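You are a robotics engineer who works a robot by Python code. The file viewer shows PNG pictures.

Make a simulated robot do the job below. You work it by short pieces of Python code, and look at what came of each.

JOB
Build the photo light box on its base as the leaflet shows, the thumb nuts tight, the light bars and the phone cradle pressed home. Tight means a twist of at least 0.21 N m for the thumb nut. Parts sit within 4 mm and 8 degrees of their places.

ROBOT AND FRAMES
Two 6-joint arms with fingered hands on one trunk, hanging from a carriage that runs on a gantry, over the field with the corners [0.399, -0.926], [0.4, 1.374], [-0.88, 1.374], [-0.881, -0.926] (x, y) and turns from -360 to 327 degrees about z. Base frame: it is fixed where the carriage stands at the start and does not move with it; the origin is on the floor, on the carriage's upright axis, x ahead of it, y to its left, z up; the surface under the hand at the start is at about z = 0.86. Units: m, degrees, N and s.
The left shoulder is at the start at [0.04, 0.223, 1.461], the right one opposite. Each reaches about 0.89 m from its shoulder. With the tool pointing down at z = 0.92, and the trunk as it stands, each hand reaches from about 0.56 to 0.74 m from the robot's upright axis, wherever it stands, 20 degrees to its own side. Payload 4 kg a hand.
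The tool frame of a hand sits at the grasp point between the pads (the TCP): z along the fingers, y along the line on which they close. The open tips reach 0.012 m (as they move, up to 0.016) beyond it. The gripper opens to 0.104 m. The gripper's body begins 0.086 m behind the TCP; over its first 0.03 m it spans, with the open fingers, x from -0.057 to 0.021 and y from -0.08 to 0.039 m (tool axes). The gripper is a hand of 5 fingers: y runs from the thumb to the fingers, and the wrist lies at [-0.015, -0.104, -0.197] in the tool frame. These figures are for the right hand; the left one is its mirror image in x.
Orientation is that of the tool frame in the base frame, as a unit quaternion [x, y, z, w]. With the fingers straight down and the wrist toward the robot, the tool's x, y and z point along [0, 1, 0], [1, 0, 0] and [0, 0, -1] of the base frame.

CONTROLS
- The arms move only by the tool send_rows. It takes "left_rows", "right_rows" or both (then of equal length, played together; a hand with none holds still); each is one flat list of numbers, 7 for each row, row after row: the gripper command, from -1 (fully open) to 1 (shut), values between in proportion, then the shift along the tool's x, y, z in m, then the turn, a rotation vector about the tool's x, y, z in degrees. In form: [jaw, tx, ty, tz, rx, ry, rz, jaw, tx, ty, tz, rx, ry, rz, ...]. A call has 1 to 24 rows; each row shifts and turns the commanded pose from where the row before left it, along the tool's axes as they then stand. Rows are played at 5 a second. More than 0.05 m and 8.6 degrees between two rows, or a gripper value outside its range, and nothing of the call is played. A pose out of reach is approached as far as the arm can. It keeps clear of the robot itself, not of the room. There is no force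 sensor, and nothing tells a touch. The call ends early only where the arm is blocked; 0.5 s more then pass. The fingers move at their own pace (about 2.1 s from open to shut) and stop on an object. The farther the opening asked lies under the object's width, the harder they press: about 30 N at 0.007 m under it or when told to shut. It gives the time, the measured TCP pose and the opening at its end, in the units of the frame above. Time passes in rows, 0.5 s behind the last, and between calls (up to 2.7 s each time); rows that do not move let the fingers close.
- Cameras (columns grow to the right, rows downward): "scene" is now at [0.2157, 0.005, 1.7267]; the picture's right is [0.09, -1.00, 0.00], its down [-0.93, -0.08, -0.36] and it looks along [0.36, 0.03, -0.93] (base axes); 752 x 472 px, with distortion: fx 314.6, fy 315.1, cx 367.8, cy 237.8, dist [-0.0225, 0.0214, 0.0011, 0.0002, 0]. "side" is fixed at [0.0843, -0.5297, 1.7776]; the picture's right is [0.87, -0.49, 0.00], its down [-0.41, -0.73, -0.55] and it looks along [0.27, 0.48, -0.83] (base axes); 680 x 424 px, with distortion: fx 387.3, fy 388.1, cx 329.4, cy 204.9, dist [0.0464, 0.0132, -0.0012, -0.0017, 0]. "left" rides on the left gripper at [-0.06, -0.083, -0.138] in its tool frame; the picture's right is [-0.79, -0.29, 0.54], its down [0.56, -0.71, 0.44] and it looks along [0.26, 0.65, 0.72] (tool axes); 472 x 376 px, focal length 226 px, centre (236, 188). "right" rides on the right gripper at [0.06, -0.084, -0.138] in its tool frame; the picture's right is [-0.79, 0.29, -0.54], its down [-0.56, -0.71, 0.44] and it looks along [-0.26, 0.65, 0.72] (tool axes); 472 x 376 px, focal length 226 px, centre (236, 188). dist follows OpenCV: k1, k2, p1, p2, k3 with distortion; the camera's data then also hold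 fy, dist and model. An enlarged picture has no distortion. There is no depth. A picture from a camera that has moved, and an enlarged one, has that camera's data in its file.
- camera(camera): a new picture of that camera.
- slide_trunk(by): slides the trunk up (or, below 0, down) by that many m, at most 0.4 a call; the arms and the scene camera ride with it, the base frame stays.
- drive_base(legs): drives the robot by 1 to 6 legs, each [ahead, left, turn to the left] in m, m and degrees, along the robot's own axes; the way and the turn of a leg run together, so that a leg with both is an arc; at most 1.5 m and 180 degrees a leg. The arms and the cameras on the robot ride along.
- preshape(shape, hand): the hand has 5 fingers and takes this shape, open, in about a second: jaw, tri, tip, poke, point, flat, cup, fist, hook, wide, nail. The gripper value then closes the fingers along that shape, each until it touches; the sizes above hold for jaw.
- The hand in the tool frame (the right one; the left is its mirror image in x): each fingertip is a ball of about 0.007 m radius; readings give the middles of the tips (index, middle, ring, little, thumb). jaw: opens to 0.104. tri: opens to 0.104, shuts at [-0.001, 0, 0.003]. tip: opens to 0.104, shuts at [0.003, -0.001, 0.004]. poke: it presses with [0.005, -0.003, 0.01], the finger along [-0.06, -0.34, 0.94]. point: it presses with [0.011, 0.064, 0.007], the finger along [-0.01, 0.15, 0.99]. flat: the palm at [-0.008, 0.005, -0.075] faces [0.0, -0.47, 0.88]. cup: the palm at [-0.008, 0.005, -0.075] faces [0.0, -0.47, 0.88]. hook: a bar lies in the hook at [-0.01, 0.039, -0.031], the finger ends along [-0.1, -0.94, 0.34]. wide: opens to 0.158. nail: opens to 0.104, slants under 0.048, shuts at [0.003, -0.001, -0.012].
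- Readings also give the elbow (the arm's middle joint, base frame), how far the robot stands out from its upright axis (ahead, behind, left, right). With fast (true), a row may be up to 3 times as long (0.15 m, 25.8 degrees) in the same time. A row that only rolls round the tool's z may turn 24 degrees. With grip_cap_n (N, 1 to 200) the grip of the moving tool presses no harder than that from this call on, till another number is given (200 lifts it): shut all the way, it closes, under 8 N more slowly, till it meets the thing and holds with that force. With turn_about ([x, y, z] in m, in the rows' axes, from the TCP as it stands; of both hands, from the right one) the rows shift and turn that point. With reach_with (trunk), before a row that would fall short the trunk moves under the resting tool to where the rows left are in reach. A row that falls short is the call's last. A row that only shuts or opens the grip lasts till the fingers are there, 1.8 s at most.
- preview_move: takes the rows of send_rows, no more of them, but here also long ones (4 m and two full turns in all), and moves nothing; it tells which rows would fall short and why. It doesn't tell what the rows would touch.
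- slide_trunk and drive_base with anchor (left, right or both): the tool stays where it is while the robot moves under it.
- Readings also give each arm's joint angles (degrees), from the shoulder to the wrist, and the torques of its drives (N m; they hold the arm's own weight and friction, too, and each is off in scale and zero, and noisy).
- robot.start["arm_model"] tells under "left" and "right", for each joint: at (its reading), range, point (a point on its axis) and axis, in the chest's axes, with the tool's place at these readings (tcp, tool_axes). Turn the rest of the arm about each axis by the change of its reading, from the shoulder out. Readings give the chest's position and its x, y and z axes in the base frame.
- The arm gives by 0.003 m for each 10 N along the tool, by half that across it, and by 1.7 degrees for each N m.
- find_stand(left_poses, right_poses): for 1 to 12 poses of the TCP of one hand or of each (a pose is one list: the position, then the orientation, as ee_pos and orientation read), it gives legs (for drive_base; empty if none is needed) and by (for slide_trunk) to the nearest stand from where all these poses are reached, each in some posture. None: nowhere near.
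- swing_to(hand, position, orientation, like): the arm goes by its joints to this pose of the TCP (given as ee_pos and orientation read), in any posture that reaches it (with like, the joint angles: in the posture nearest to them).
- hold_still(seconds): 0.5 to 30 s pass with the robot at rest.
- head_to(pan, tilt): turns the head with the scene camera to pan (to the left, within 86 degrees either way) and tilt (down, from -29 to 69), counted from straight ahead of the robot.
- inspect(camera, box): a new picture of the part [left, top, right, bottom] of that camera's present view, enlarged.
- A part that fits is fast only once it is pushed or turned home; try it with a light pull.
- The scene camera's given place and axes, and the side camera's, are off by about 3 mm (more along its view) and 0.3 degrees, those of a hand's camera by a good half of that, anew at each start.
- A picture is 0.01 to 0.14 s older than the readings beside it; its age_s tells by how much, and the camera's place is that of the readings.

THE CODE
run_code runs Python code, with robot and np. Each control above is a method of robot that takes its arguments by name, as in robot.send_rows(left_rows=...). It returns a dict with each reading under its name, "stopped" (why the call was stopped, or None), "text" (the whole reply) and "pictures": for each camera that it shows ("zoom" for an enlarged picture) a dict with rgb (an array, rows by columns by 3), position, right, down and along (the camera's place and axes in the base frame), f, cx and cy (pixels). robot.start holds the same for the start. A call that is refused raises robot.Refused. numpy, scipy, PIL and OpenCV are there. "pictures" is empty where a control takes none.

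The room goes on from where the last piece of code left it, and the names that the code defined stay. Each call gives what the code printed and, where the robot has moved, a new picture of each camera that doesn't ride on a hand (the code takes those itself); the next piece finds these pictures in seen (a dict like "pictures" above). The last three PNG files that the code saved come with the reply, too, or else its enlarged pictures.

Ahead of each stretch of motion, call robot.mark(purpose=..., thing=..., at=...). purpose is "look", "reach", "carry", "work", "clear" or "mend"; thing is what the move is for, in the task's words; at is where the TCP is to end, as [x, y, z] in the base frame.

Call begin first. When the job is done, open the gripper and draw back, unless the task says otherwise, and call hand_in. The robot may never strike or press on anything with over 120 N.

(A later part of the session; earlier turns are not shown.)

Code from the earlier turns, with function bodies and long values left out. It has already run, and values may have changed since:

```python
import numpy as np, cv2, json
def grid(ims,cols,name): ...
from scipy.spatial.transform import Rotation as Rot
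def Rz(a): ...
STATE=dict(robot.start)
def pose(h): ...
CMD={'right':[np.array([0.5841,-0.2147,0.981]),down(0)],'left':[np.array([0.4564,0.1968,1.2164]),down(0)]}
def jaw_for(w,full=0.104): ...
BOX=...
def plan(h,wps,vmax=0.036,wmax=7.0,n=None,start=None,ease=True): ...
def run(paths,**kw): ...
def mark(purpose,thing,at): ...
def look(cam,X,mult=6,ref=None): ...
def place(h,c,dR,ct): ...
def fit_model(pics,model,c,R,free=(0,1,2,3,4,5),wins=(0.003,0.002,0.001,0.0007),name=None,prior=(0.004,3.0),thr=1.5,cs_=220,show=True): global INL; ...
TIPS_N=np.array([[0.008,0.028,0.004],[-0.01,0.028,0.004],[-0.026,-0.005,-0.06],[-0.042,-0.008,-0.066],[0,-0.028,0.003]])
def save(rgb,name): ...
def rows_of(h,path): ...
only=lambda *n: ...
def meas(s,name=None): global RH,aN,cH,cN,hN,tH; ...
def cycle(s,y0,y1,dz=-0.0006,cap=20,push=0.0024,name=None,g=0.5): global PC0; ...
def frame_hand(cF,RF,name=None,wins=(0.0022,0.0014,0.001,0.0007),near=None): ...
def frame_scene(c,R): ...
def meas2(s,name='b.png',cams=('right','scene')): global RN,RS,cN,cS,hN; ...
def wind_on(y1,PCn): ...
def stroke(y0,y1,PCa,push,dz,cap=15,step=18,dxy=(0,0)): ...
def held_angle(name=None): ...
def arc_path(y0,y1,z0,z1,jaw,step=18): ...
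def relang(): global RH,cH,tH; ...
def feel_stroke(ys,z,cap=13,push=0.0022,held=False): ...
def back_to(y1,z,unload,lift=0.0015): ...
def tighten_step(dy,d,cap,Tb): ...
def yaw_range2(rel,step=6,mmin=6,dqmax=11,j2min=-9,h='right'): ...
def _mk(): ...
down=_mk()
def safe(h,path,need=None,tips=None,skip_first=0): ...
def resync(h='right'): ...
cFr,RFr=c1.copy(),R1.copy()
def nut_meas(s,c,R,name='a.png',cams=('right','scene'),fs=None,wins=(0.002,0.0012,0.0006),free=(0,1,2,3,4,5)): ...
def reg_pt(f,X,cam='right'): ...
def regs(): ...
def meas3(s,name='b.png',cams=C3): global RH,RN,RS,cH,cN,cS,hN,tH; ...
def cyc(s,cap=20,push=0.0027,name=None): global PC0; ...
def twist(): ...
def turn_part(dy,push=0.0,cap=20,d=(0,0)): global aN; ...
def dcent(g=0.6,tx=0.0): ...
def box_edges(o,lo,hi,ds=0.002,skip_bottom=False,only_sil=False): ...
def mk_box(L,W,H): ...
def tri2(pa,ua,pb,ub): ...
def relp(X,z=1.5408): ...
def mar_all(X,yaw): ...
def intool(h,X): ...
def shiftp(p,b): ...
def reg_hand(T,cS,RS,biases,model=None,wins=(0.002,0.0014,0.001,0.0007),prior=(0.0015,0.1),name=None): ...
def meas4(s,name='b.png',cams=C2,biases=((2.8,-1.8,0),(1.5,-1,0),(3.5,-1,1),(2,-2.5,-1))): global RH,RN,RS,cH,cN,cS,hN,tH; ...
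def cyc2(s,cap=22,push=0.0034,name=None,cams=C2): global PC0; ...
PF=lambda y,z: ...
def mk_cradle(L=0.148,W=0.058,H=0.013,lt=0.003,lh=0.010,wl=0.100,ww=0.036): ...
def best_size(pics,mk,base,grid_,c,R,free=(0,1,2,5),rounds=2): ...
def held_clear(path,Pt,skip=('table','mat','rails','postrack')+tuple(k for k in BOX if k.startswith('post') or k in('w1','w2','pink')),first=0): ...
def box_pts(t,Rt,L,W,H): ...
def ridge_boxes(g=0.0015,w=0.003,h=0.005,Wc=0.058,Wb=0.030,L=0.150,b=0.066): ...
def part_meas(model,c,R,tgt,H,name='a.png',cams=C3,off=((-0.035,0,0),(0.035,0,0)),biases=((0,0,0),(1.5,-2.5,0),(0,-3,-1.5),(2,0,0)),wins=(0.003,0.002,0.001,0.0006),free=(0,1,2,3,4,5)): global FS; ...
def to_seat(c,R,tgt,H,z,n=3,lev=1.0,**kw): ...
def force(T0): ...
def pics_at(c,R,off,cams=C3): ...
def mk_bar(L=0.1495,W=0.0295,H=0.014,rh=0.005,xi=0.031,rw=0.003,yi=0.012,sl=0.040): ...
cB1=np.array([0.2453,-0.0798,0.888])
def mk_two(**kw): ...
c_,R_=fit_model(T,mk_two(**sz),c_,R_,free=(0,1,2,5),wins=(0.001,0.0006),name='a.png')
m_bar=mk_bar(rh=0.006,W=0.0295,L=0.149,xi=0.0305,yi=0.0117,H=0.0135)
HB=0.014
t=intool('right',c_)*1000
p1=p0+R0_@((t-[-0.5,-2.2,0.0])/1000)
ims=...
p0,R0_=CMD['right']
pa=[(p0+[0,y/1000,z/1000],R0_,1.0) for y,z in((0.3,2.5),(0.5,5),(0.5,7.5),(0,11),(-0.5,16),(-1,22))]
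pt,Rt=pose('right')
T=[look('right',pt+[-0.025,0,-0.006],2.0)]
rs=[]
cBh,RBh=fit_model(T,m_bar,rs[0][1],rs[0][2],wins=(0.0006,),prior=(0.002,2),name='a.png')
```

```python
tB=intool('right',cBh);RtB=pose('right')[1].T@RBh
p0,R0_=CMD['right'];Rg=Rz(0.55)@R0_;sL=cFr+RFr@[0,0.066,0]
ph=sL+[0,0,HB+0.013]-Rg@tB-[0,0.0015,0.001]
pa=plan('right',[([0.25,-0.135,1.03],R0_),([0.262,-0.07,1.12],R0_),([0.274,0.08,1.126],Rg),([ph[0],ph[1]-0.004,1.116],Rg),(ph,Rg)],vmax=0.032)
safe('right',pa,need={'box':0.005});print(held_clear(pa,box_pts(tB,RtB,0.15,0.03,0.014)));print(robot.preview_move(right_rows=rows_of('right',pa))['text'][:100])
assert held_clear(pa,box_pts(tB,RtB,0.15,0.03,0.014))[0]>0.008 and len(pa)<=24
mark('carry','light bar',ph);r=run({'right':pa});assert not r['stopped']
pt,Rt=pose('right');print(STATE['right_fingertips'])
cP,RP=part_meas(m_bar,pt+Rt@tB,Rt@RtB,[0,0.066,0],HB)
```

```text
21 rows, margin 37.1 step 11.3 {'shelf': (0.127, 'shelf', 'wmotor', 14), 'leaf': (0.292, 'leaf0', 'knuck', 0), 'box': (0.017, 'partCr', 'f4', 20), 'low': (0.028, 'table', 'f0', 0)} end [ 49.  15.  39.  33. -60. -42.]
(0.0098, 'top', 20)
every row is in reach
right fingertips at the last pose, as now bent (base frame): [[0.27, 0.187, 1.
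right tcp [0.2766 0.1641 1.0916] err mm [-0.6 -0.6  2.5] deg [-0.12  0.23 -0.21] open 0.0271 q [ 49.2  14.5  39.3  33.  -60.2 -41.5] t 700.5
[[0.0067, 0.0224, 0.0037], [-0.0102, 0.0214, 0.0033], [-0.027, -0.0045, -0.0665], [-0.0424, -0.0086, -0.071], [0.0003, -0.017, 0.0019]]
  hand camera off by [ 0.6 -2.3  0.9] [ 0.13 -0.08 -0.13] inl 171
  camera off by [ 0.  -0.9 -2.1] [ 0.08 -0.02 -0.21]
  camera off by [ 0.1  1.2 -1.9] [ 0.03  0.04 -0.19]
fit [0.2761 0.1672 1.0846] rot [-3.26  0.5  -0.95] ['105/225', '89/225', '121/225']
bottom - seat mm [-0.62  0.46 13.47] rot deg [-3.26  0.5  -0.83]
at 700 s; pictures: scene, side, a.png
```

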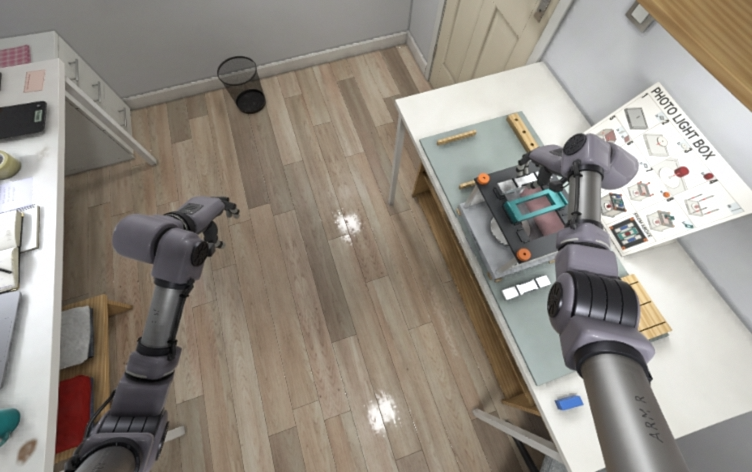

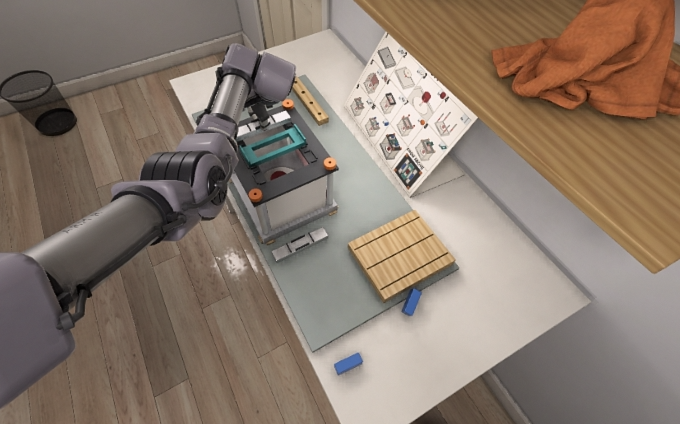

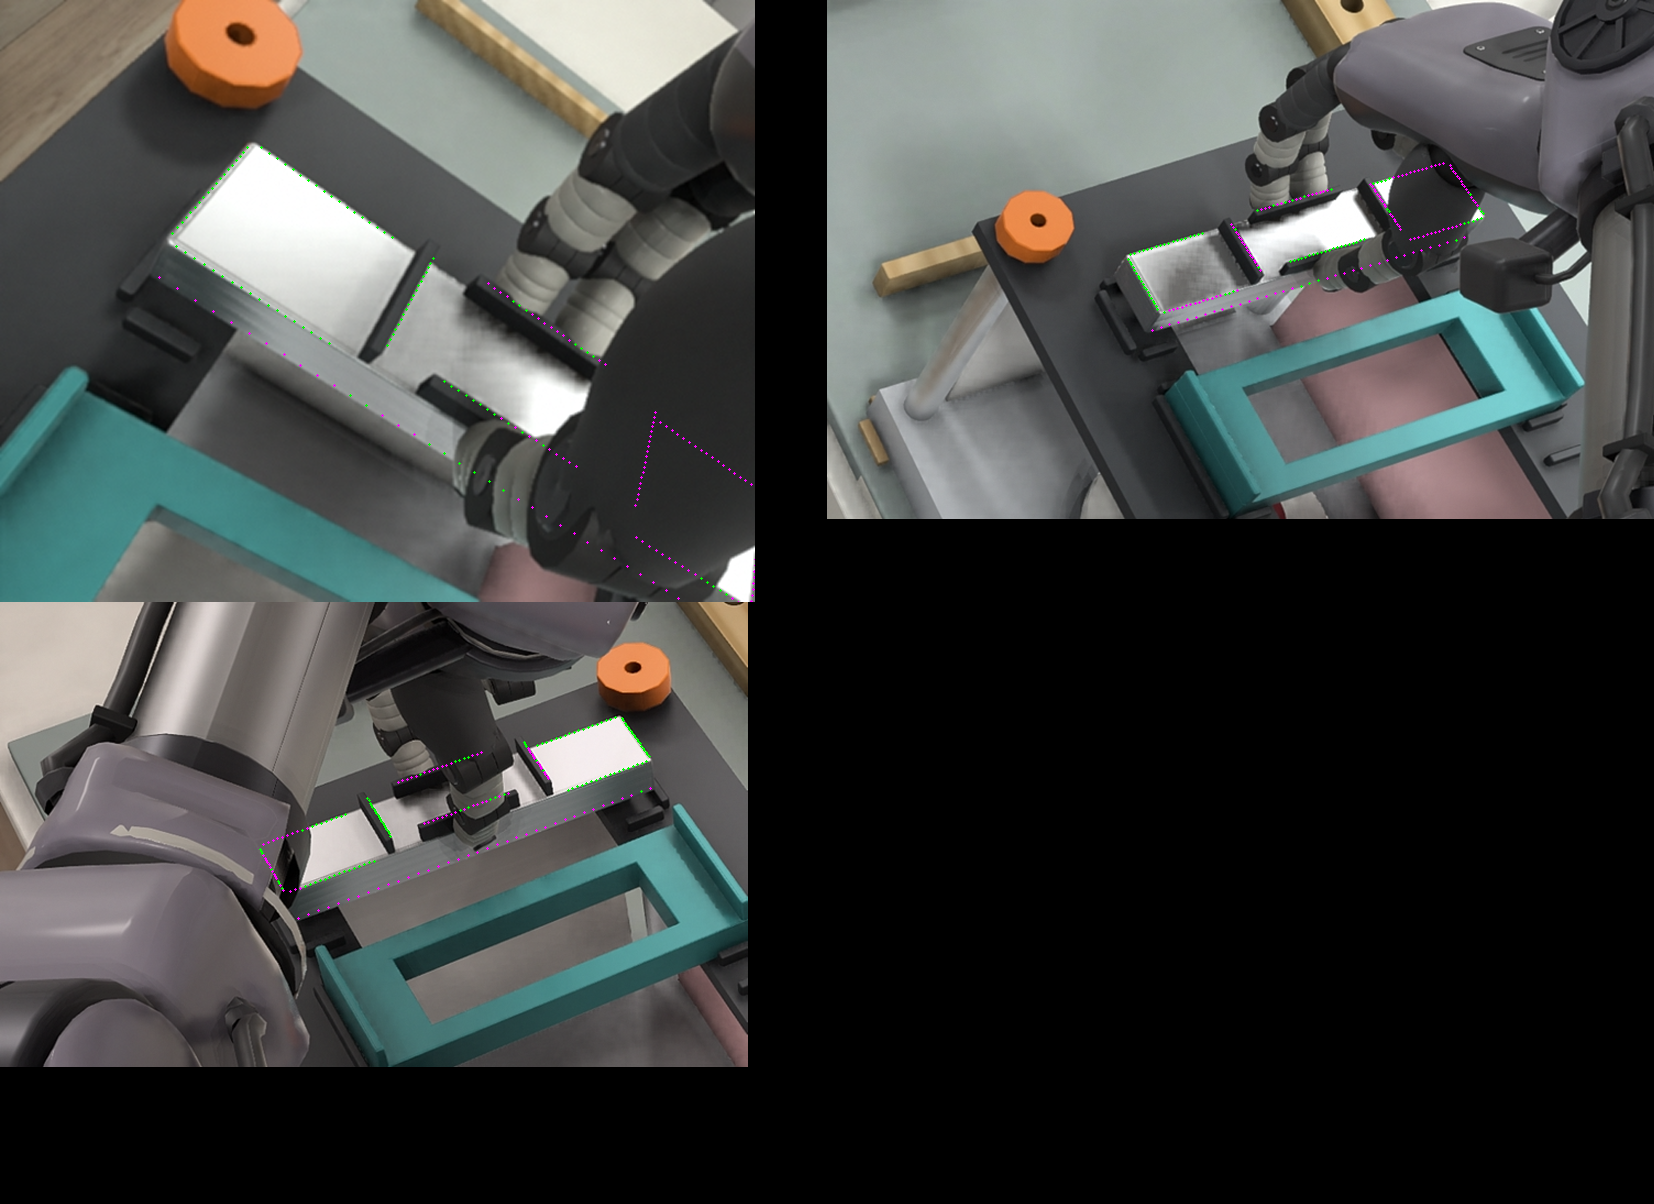

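```python
PP=pics_at(cP,RP,((-0.04,0,0),(0.04,0,0)))
base=dict(rh=0.006,W=0.0295,L=0.149,xi=0.0305,yi=0.0117,H=0.0135)
sz,c_,R_=best_size(PP,mk_bar,base,{'H':[0.013,0.014,0.015,0.0155,0.016,0.017],'rh':[0.005,0.0055,0.006,0.0065,0.007],'W':[0.029,0.0295,0.030],'L':[0.148,0.149,0.150],'xi':[0.030,0.0305,0.031,0.0315],'yi':[0.0115,0.012,0.0125]},cP,RP,free=(0,1,2,3,4,5))
print(sz);c_,R_=fit_model(PP,mk_bar(**sz),c_,R_,wins=(0.001,0.0006),name='a.png')
```

```text
H [(13.0, np.float64(0.49)), (14.0, np.float64(0.52)), (15.0, np.float64(0.58)), (15.5, np.float64(0.55)), (16.0, np.float64(0.52)), (17.0, np.float64(0.49))]
rh [(5.0, np.float64(0.47)), (5.5, np.float64(0.42)), (6.0, np.float64(0.46)), (6.5, np.float64(0.54)), (7.0, np.float64(0.58))]
W [(29.0, np.float64(0.56)), (29.5, np.float64(0.59)), (30.0, np.float64(0.54))]
L [(148.0, np.float64(0.55)), (149.0, np.float64(0.59)), (150.0, np.float64(0.56))]
xi [(30.0, np.float64(0.53)), (30.5, np.float64(0.58)), (31.0, np.float64(0.56)), (31.5, np.float64(0.49))]
yi [(11.5, np.float64(0.58)), (12.0, np.float64(0.58)), (12.5, np.float64(0.53))]
{'rh': 0.007, 'W': 0.0295, 'L': 0.149, 'xi': 0.0305, 'yi': 0.012, 'H': 0.015}
fit [0.2759 0.1673 1.0847] rot [-2.94  0.4  -1.02] ['120/225', '93/225', '134/225', '178/225']
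at 700 s; pictures: a.png
```

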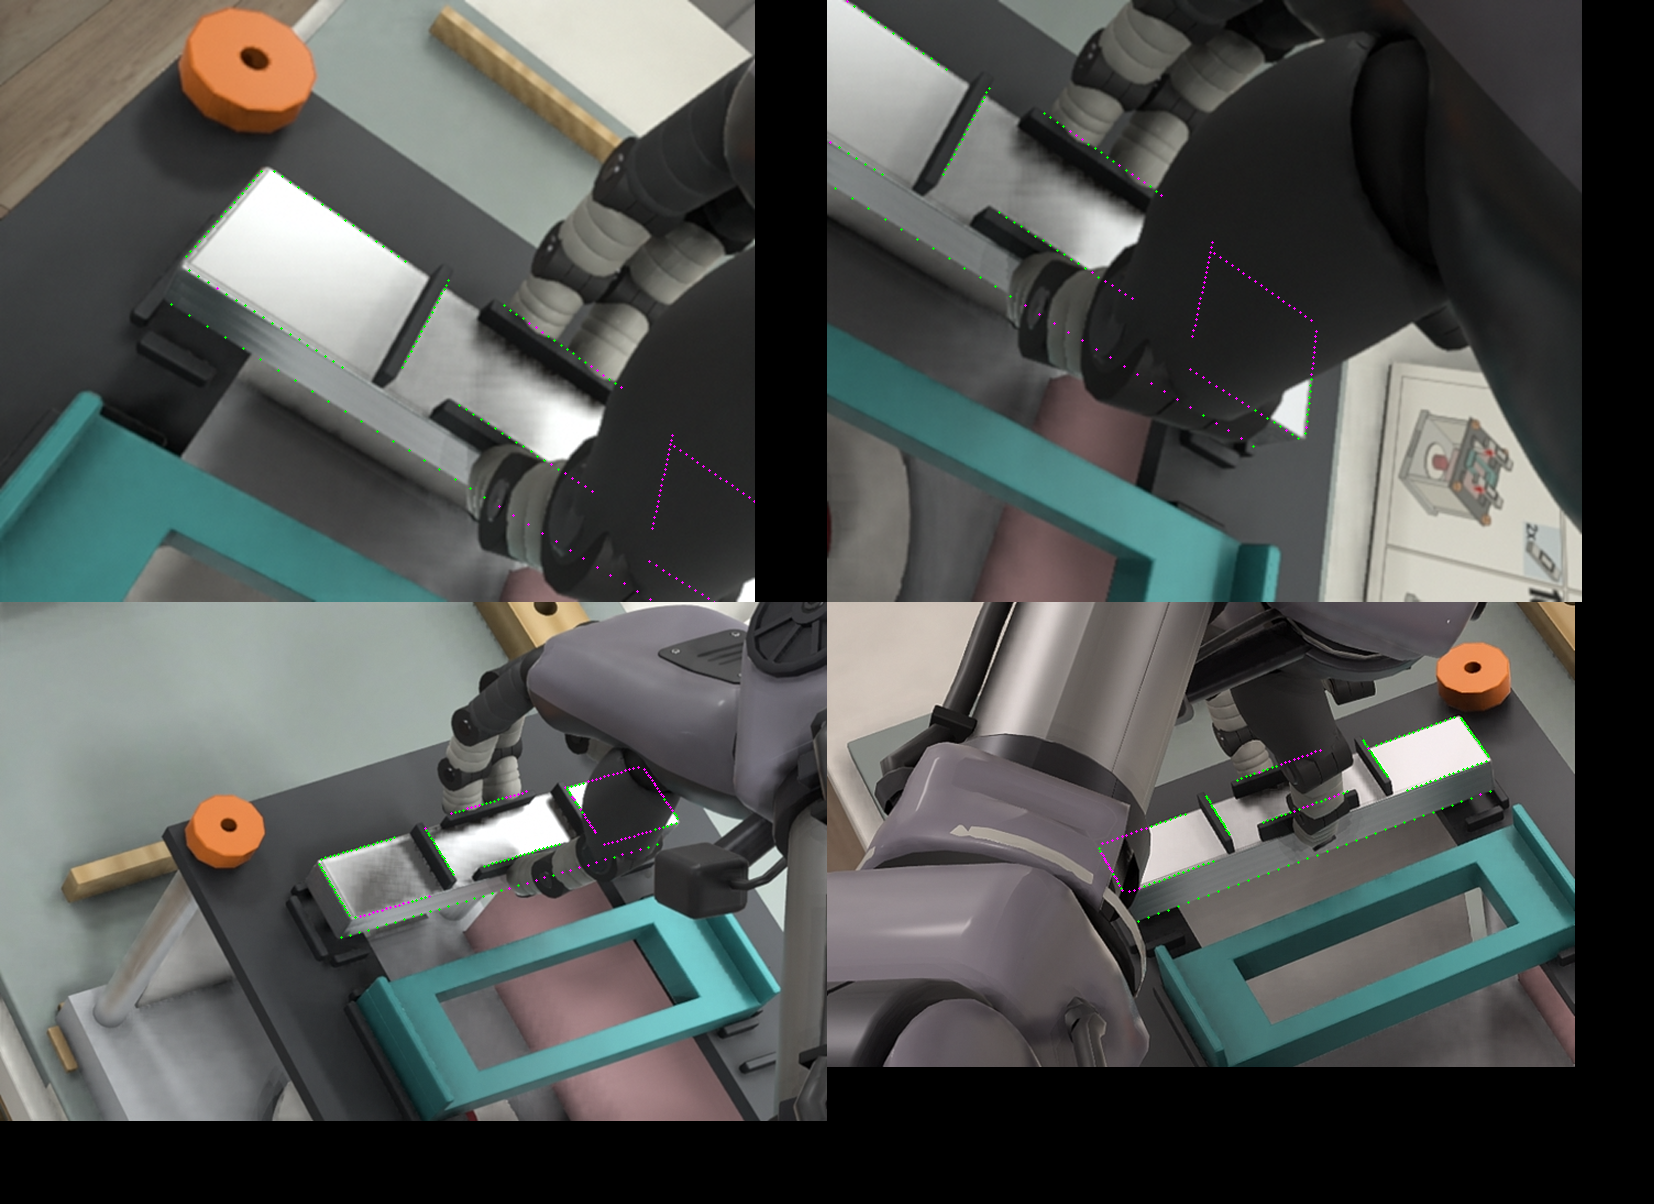

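```python
m_bar=mk_bar(**sz);HB=0.015;OFFB=((-0.04,0,0),(0.04,0,0))
mark('carry','light bar',CMD['right'][0]-[0,0,0.012]);cE,RE=to_seat(c_,R_,[-0.0002,0.066,0],HB,7.0,lev=0.9)
cP,RP=part_meas(m_bar,cE,RE,[0,0.066,0],HB,off=OFFB,wins=(0.002,0.001,0.0006));T0=np.array(STATE['right_joint torques']);print(T0)
```

```text
right tcp [0.2775 0.1636 1.0849] err mm [-0.2  0.3  1.4] deg [-0.36  0.14  0.03] open 0.0268 q [ 47.2  15.3  41.3  36.3 -58.7 -44. ] t 701.5
  hand camera off by [ 0.9 -2.8 -0.8] [ 0.06 -0.01 -0.17] inl 152
  camera off by [-0.1 -0.7 -1.8] [ 0.08  0.01 -0.18]
  camera off by [ 0.2  1.3 -2. ] [ 0.03  0.04 -0.18]
fit [0.2771 0.1657 1.0791] rot [ 0.04 -0.26 -0.34] ['119/225', '98/225', '141/225', '174/225']
bottom - seat mm [ 0.59 -0.29  6.9 ] rot deg [ 0.04 -0.26 -0.22]
[19.54  5.02 -0.31  7.81 -0.21  0.5  -0.02]
at 702 s; pictures: scene, side, a.png
```

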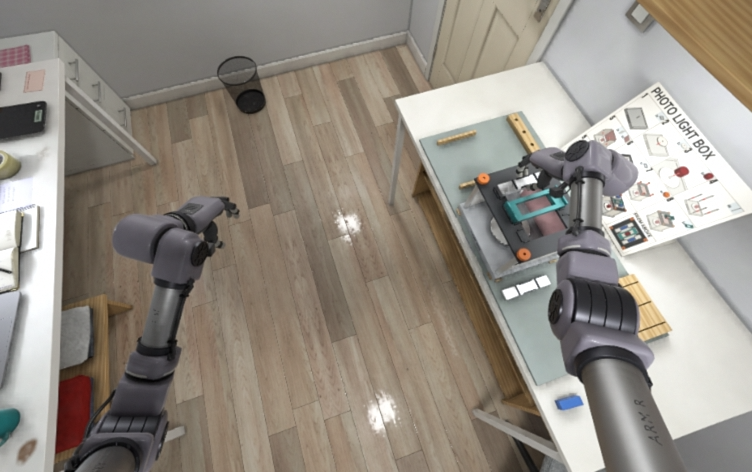

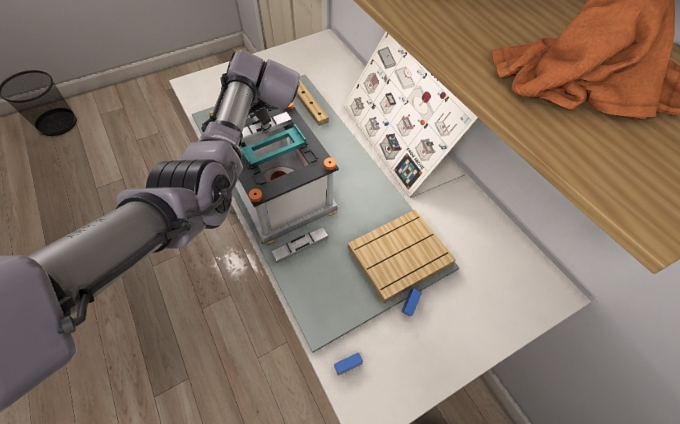

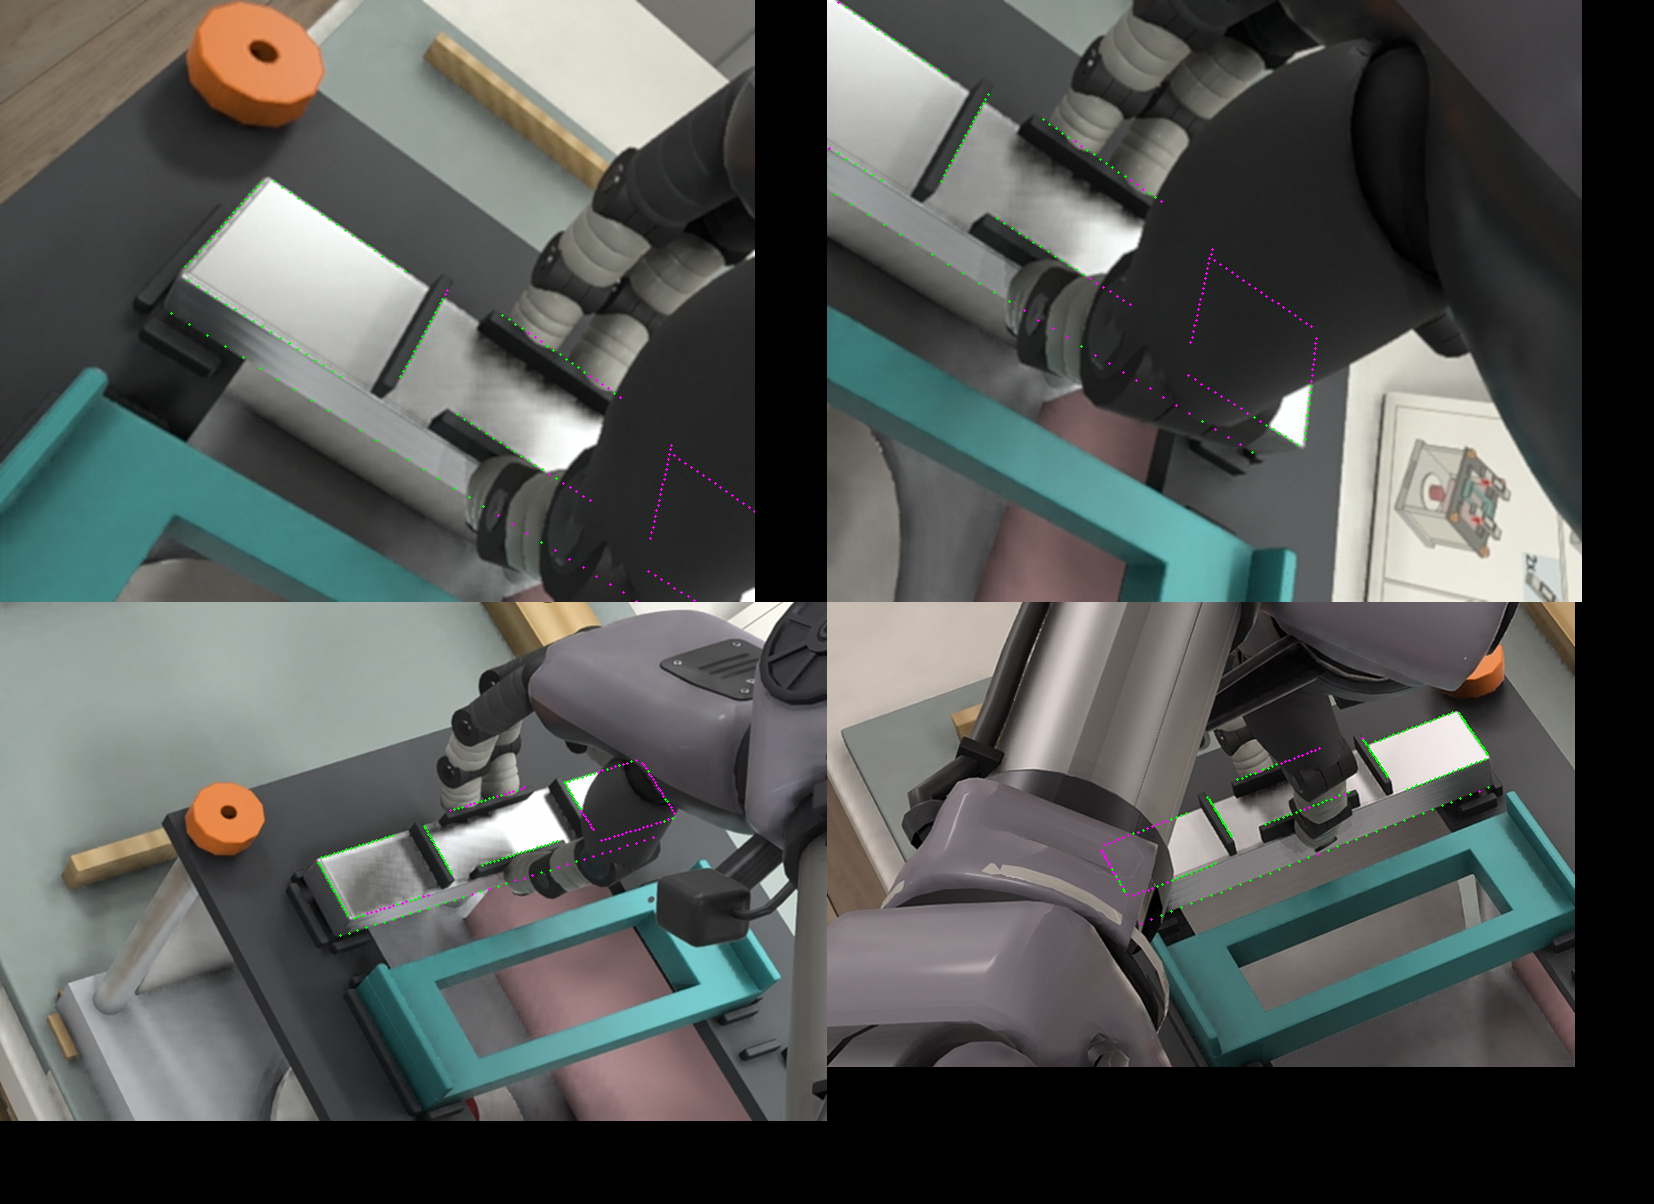

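```python
def seat_pose(c,R,tgt,H,lev=0.7):
    b=c-R[:,2]*H;dR=Rot.from_rotvec(Rot.from_matrix(RFr@R.T).as_rotvec()*[lev,lev,1]).as_matrix()
    return place('right',b,dR,cFr+RFr@np.array(tgt,float))
pS,RSe=seat_pose(cP,RP,[-0.0001,0.066,0],HB)
pa=[(pS+[0,0,z/1000],RSe,1.0) for z in(5.5,3,0.5,-2,-4.5,-6.5)]
mark('work','light bar',pS);r=run({'right':pa});print(STATE['right_joint torques'],STATE['right_fingertips']);force(T0)
cP,RP=part_meas(m_bar,sL+[0,0,HB+0.0003],RFr,[0,0.066,0],HB,off=OFFB,wins=(0.002,0.001,0.0006))
```

```text
right tcp [0.2789 0.1656 1.0769] err mm [1.8 2.  6.8] deg [ 0.02 -0.15 -0.19] open 0.026 q [ 48.5  15.1  37.5  37.  -56.6 -45.9] t 703.1
[14.75, 4.0, -0.24, 4.05, -0.75, 1.41, -0.19] [[0.007, 0.0195, 0.0027], [-0.0107, 0.0185, 0.0022], [-0.027, -0.0045, -0.0665], [-0.0424, -0.0086, -0.071], [0.0008, -0.0155, 0.0019]]
force [  5.4   6.7 -14. ] twist -0.113 +- 0.08
  hand camera off by [ 0.1 -2.2 -0.1] [ 0.16  0.15 -0.32] inl 157
  camera off by [ 0.3 -0.7 -2.2] [ 0.08 -0.   -0.17]
  camera off by [ 0.5  1.6 -2.2] [ 0.12  0.06 -0.12]
fit [0.2765 0.166  1.0728] rot [-0.51 -0.18 -0.25] ['105/225', '70/225', '135/225', '104/225']
bottom - seat mm [-0.05 -0.12  0.59] rot deg [-0.51 -0.18 -0.13]
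at 703 s; pictures: scene, side, a.png
```

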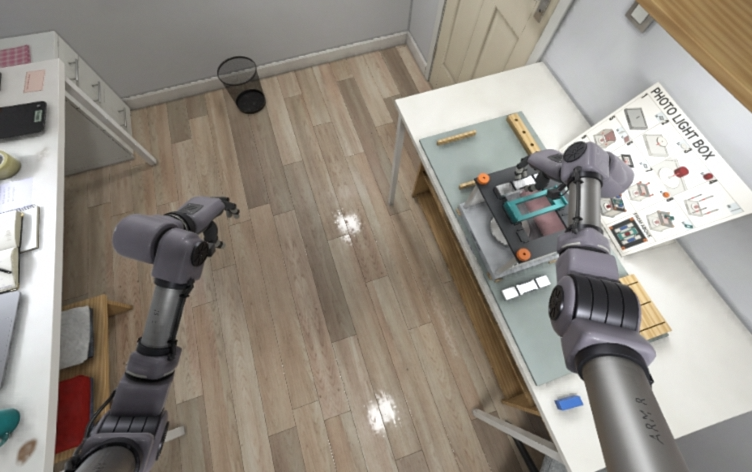

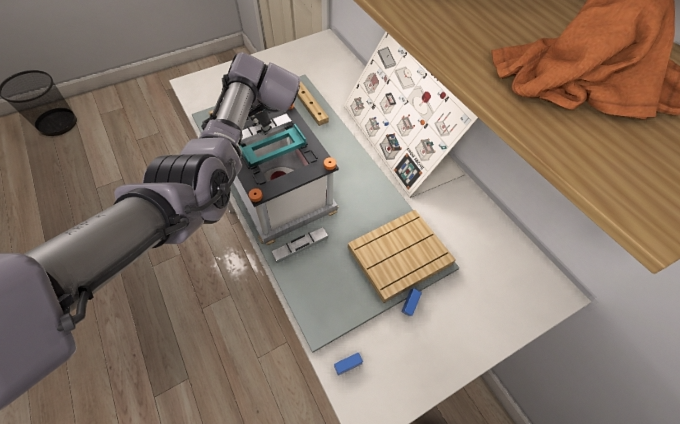

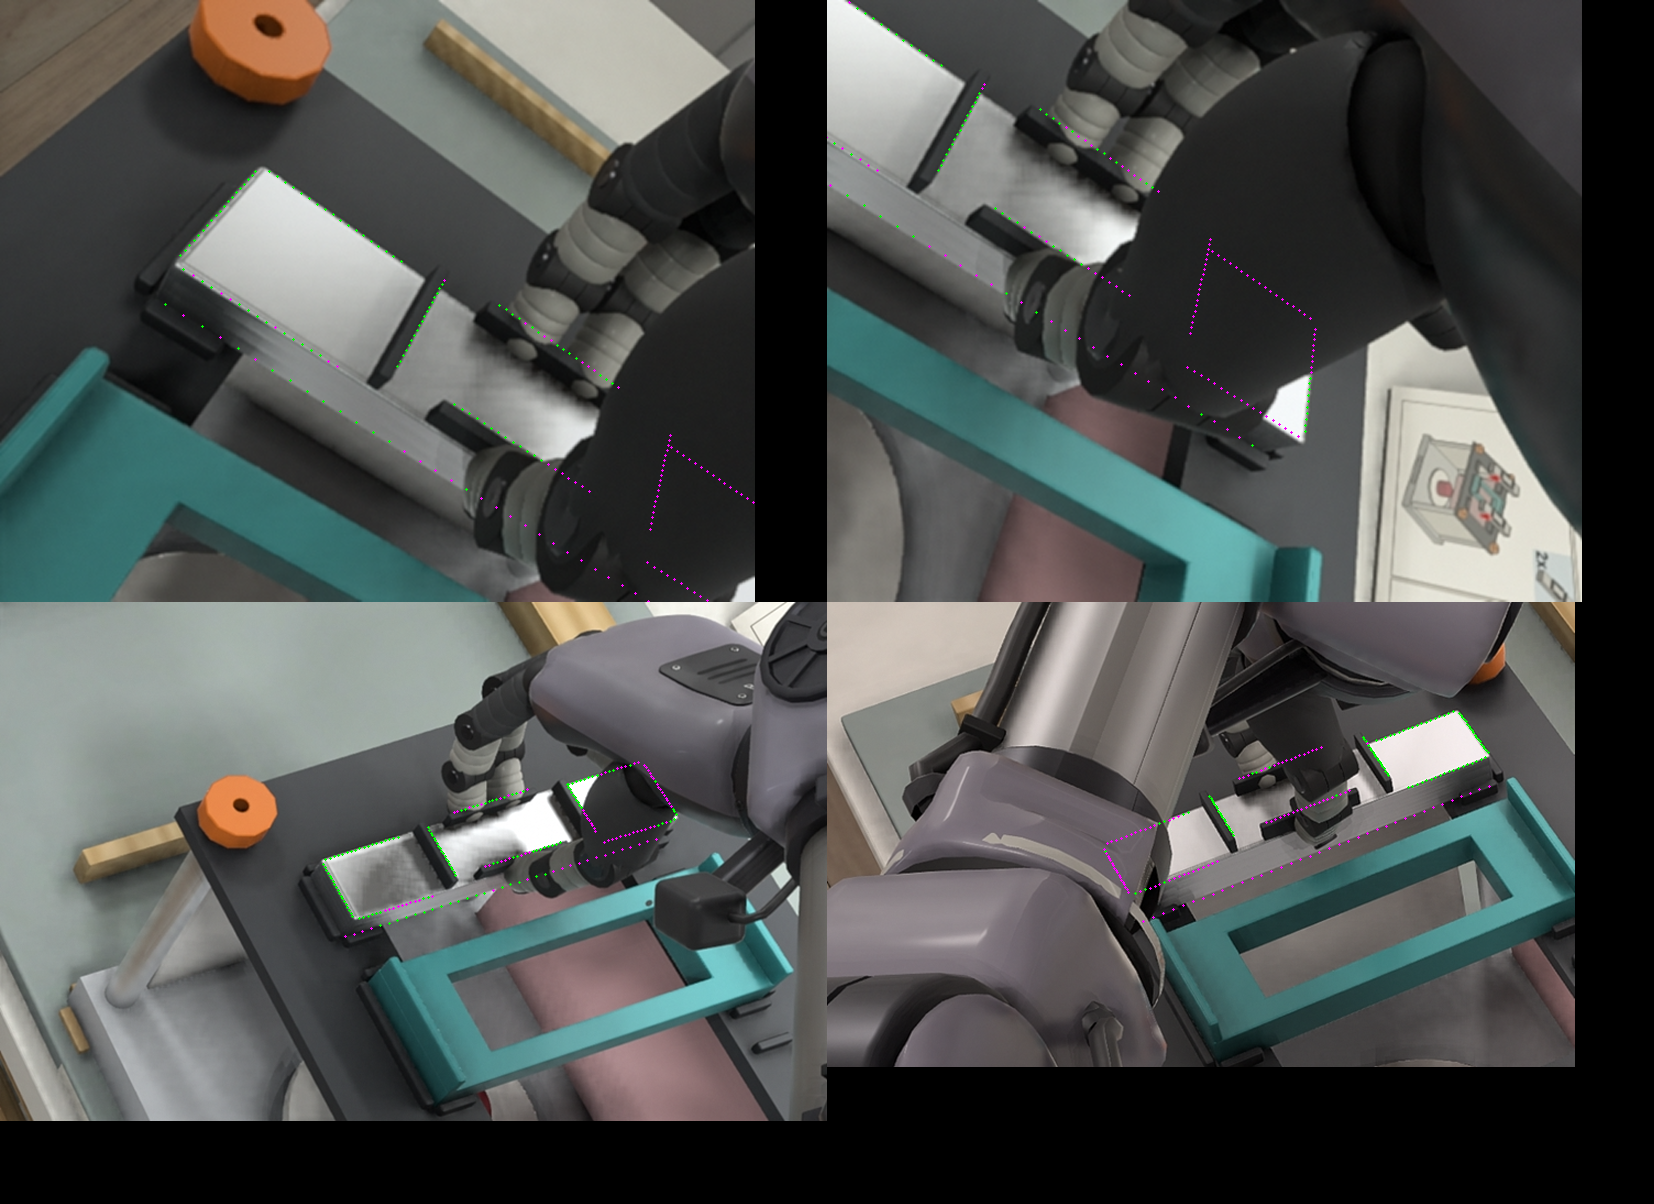

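```python
pa=[(pS+[0,0,z/1000],RSe,1.0) for z in(-2.5,1,3.3)]
r=run({'right':pa});print(STATE['right_joint torques'],STATE['right_fingertips']);force(T0)
cP,RP=part_meas(m_bar,cP+[0,0,0.0008],RFr,[0,0.066,0],HB,off=OFFB,wins=(0.002,0.001,0.0006))
```

```text
right tcp [0.2766 0.163  1.078 ] err mm [-0.5 -0.6 -1.9] deg [-0.33 -0.04 -0.19] open 0.0249 q [ 47.8  15.2  39.3  36.5 -57.6 -44.9] t 704.1
[20.62, 5.48, -0.45, 8.12, -0.38, 0.57, 0.12] [[0.0072, 0.0207, 0.003], [-0.0101, 0.0203, 0.0035], [-0.027, -0.0045, -0.0665], [-0.0424, -0.0086, -0.071], [0.0008, -0.0155, 0.0019]]
force [ 0.1 -0.9  1.8] twist -0.176 +- 0.08
  hand camera off by [-0.1 -3.  -0. ] [ 0.14  0.15 -0.33] inl 154
  camera off by [-0.1 -1.  -1.9] [ 0.09  0.01 -0.2 ]
  camera off by [ 0.4  1.3 -2.3] [ 0.11  0.07 -0.16]
fit [0.2764 0.166  1.0728] rot [-0.9  -0.24 -0.22] ['88/225', '63/225', '131/225', '110/225']
bottom - seat mm [-0.06 -0.19  0.6 ] rot deg [-0.9  -0.24 -0.1 ]
at 704 s; pictures: scene, side, a.png
```

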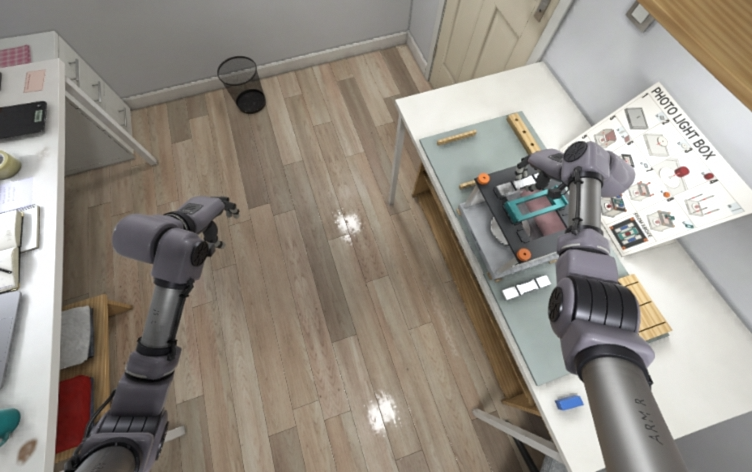

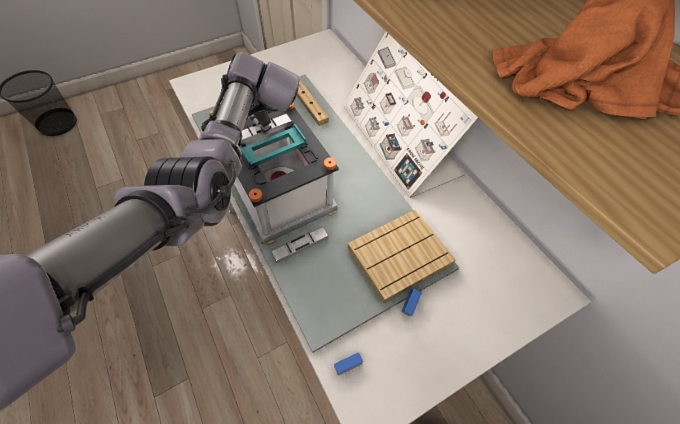

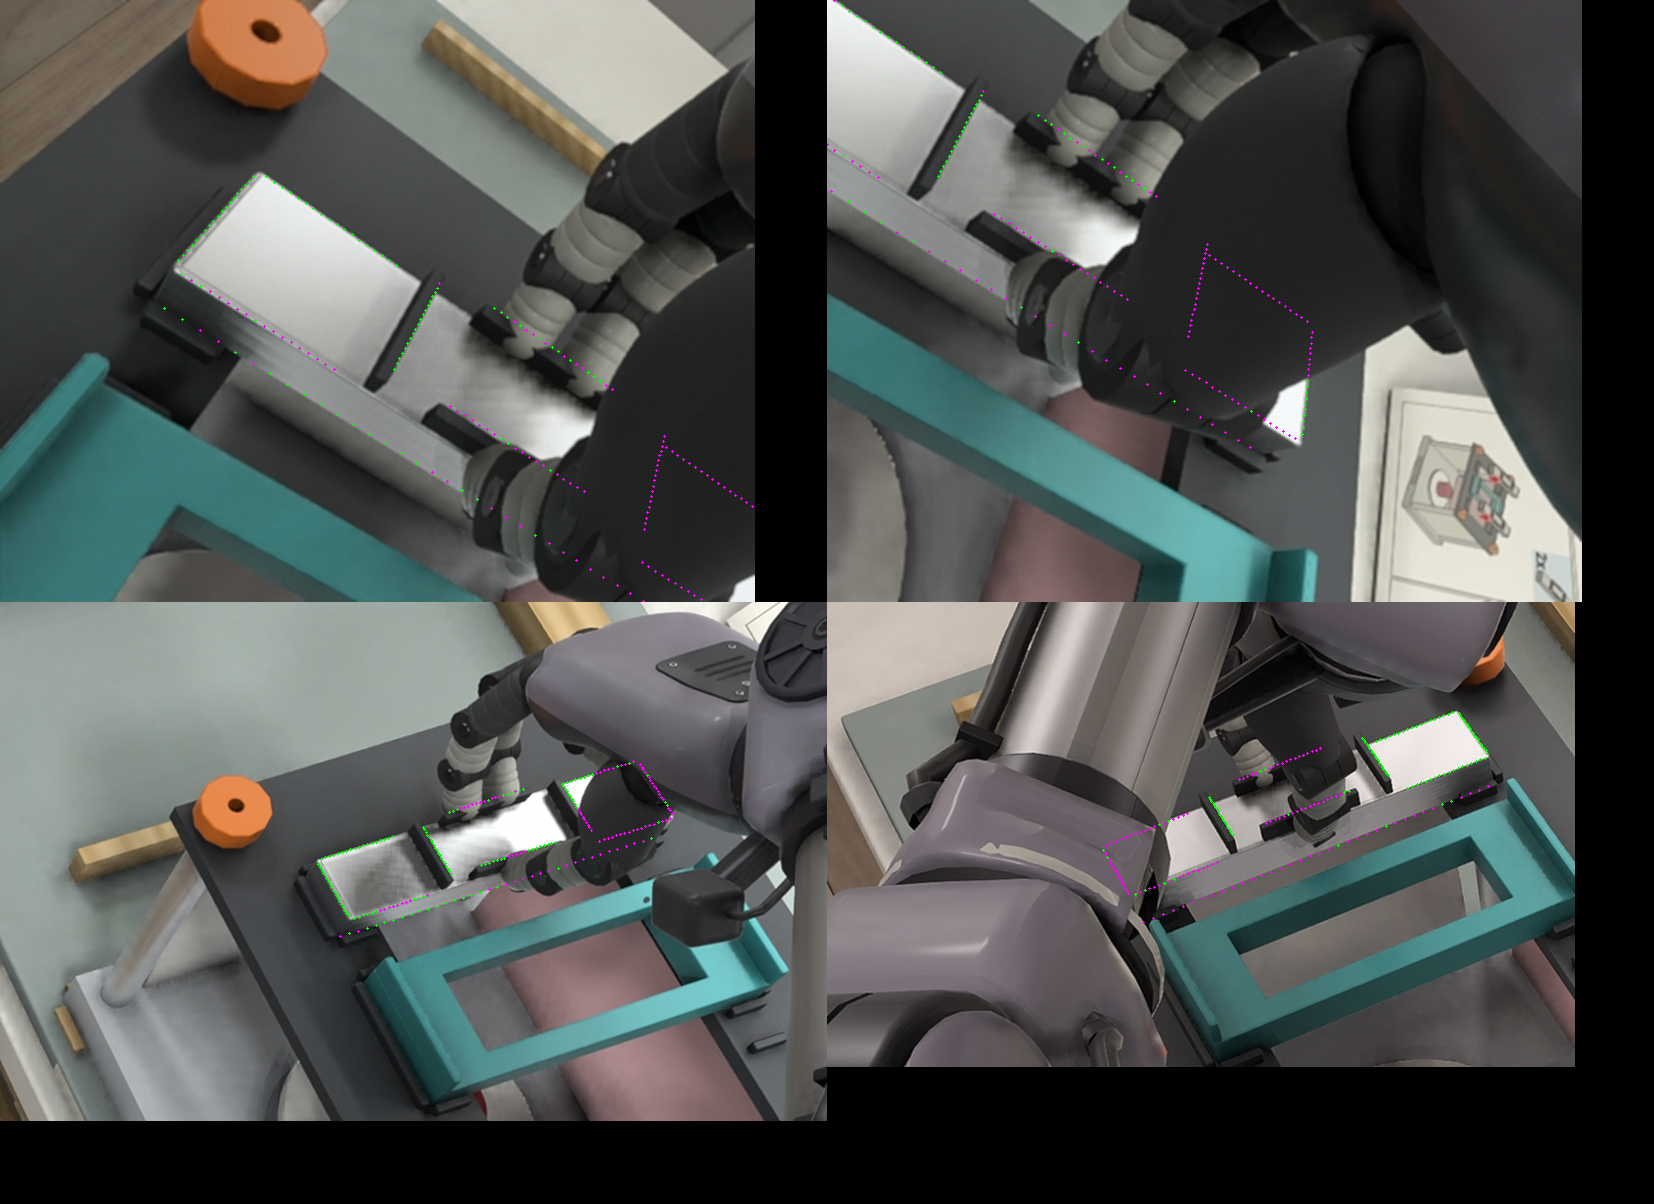

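```python
BOX['partBL']=([0.2012,0.151,1.057],[0.3514,0.181,1.0732]);BOX['partRL']=([0.242,0.151,1.057],[0.3105,0.181,1.080])
P1=[FS[c](look(c,cB1,6)) for c in('side','scene')]
cB1n,RB1=fit_model(P1,m_bar,np.array([0.2455,-0.081,0.8895]),np.eye(3),free=(0,1,2,5),wins=(0.004,0.002,0.001,0.0006),name='a.png')
yaw1=np.degrees(np.arctan2(RB1[1,0],RB1[0,0]))
Rg=down(90+yaw1);pg=np.r_[cB1n[:2],0.891];ph=pg+[0,-0.002,0.04];JB=jaw_for(0.043)
pN=pS+[0,0,0.0005]
pre=[(pN,RSe,1.0),(pN+[0,0.001,0],RSe,1.0),(pN+[0,0.001,0],RSe,jaw_for(0.037))]
pa=plan('right',[(pN+[0,0.001,0.04],RSe,jaw_for(0.04)),([0.27,0.04,1.122],Rg,JB),([0.253,-0.10,1.10],Rg,JB),(ph+[0,-0.022,0.075],Rg,JB),(ph,Rg,JB)],start=pre[-1])
safe('right',pa,skip_first=3,tips=TIPS_N);print(robot.preview_move(right_rows=rows_of('right',pa))['text'][:100])
```

```text
fit [ 0.2449 -0.0805  0.8889] rot [ 0.    0.   -0.21] ['205/225', '159/225']
18 rows, margin 38.0 step 11.4 {'shelf': (0.129, 'shelf', 'wmotor', 3), 'leaf': (0.297, 'leaf0', 'knuck', 17), 'box': (0.02, 'box', 'f0', 17), 'low': (0.043, 'table', 'f0', 17)} end [  2.  29.  75.  54. -48. -42.]
every row is in reach
right fingertips at the last pose, as now bent (base frame): [[0.238, -0.063,
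at 704 s; pictures: scene, side, a.png
```

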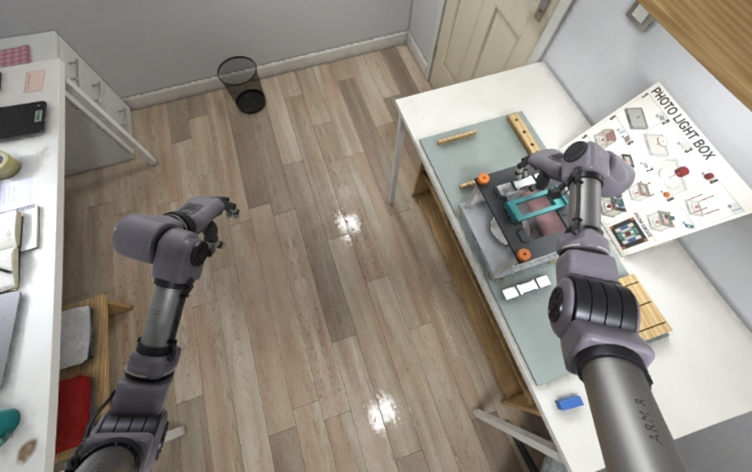

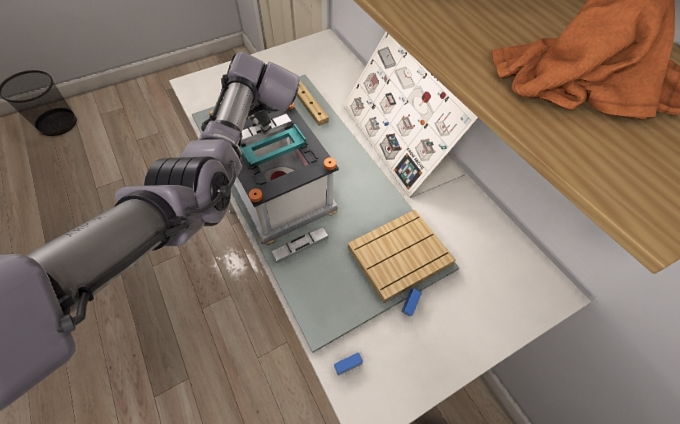

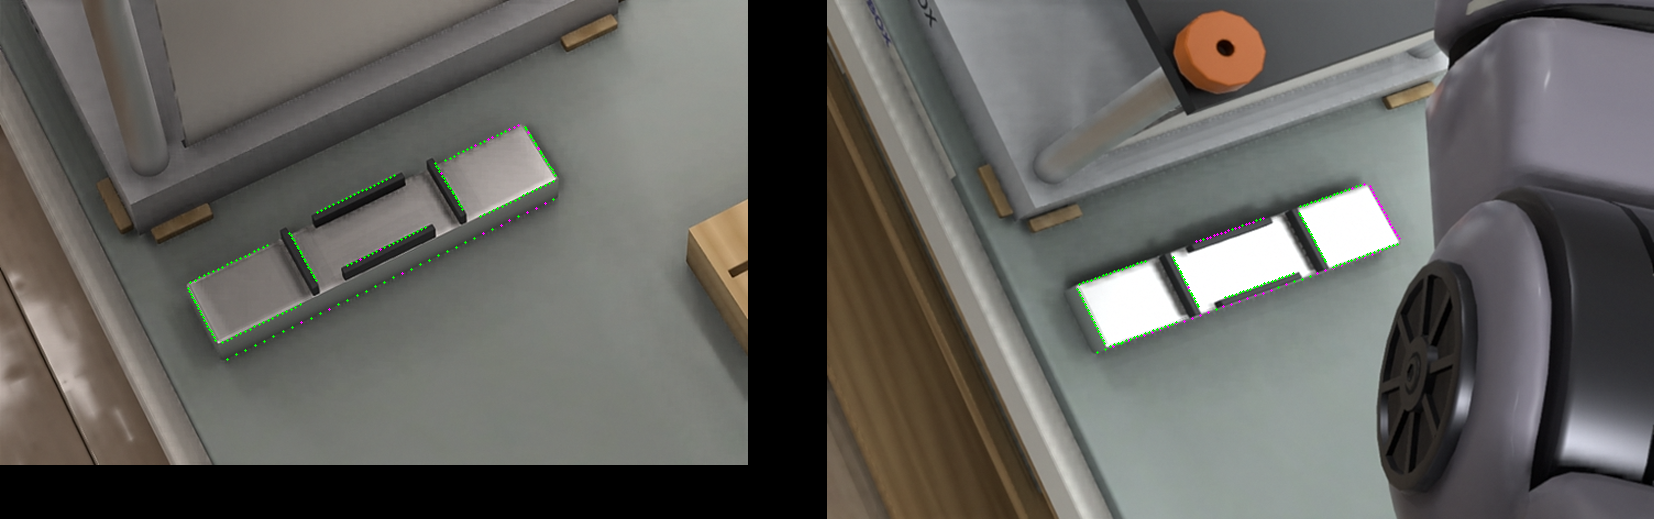

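```python
JB=jaw_for(0.039)
pre=[(pN,RSe,1.0),(pN,RSe,jaw_for(0.038))]
mark('clear','light bar',pN+[0,0,0.04]);r=run({'right':pre});print(STATE['right_fingertips'])
assert STATE['right_opening']>0.033 if 'right_opening' in STATE else np.array(STATE['right_fingertips'])[4,1]<-0.022
pa=plan('right',[(pN+[0,0.0005,0.04],RSe,JB),([0.27,0.04,1.122],Rg,JB),([0.253,-0.10,1.10],Rg,JB),(ph+[0,-0.022,0.075],Rg,JB),(ph,Rg,JB)])
safe('right',pa,skip_first=3,tips=TIPS_N)
mark('reach','light bar',pg);r=run({'right':pa});assert not r['stopped']
def fit_multi(T,model,c,R,dys=(-4,-2,0,2),dzs=(-2,0,2),dxs=(0,),free=(0,1,2,5),prior=(0.002,1),name='a.png'):
    rs=[]
    for dx in dxs:
      for dy in dys:
        for dz in dzs:
            c2,R2=fit_model(T,model,c+np.array([dx,dy,dz])/1000,R,free=free,wins=(0.002,0.001,0.0006),prior=prior,show=False);rs.append((INL,c2,R2))
    rs.sort(key=lambda r:-r[0]);print([(r[0],(r[1]*1000).round(1).tolist()) for r in rs[:4]])
    return fit_model(T,model,rs[0][1],rs[0][2],free=free,wins=(0.0006,),prior=prior,name=name)
T=[look('right',cB1n+[-0.03,0,0],2.5)]
c_,R_=fit_multi(T,m_bar,cB1n,RB1,prior=(0.002,0.4));print((intool('right',c_)*1000).round(1),STATE['right_fingertips'])
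save(cv2.resize(look('scene',np.array([0.245,-0.06,0.93]),6)['rgb'][60:400,150:600],None,fx=2.2,fy=2.2,interpolation=cv2.INTER_CUBIC),'b.png')
```

```text
right tcp [0.2771 0.163  1.0778] err mm [ 0.  -0.6  0.7] deg [-0.21 -0.15 -0.3 ] open 0.0378 q [ 47.8  15.2  39.2  36.6 -57.4 -45. ] t 705.6
[[0.0086, 0.0258, 0.0042], [-0.0091, 0.026, 0.0036], [-0.0258, -0.007, -0.0566], [-0.0425, -0.0094, -0.0626], [-0.0014, -0.027, 0.0029]]
18 rows, margin 38.0 step 11.3 {'shelf': (0.129, 'shelf', 'wmotor', 3), 'leaf': (0.297, 'leaf0', 'knuck', 17), 'box': (0.02, 'box', 'f0', 17), 'low': (0.043, 'table', 'f0', 17)} end [  2.  29.  75.  54. -48. -42.]
right tcp [ 0.245  -0.0828  0.9331] err mm [ 0.1 -0.3  2.1] deg [ 0.    0.11 -0.25] open 0.0385 q [  1.9  28.9  74.9  53.7 -48.5 -41.6] t 709.8
[(np.int64(123), [246.0, -84.0, 886.9]), (np.int64(122), [246.1, -83.9, 886.7]), (np.int64(122), [246.0, -83.9, 886.7]), (np.int64(114), [246.0, -83.3, 885.5])]
fit [ 0.246  -0.084   0.8868] rot [ 0.    0.   -0.18] ['122/225']
[-2.1 -1.1 44.6] [[0.0076, 0.0264, 0.0037], [-0.0091, 0.026, 0.0036], [-0.0257, -0.0067, -0.0555], [-0.0422, -0.0108, -0.0623], [0.0002, -0.0279, 0.0028]]
at 710 s; pictures: scene, side, a.png, b.png
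```

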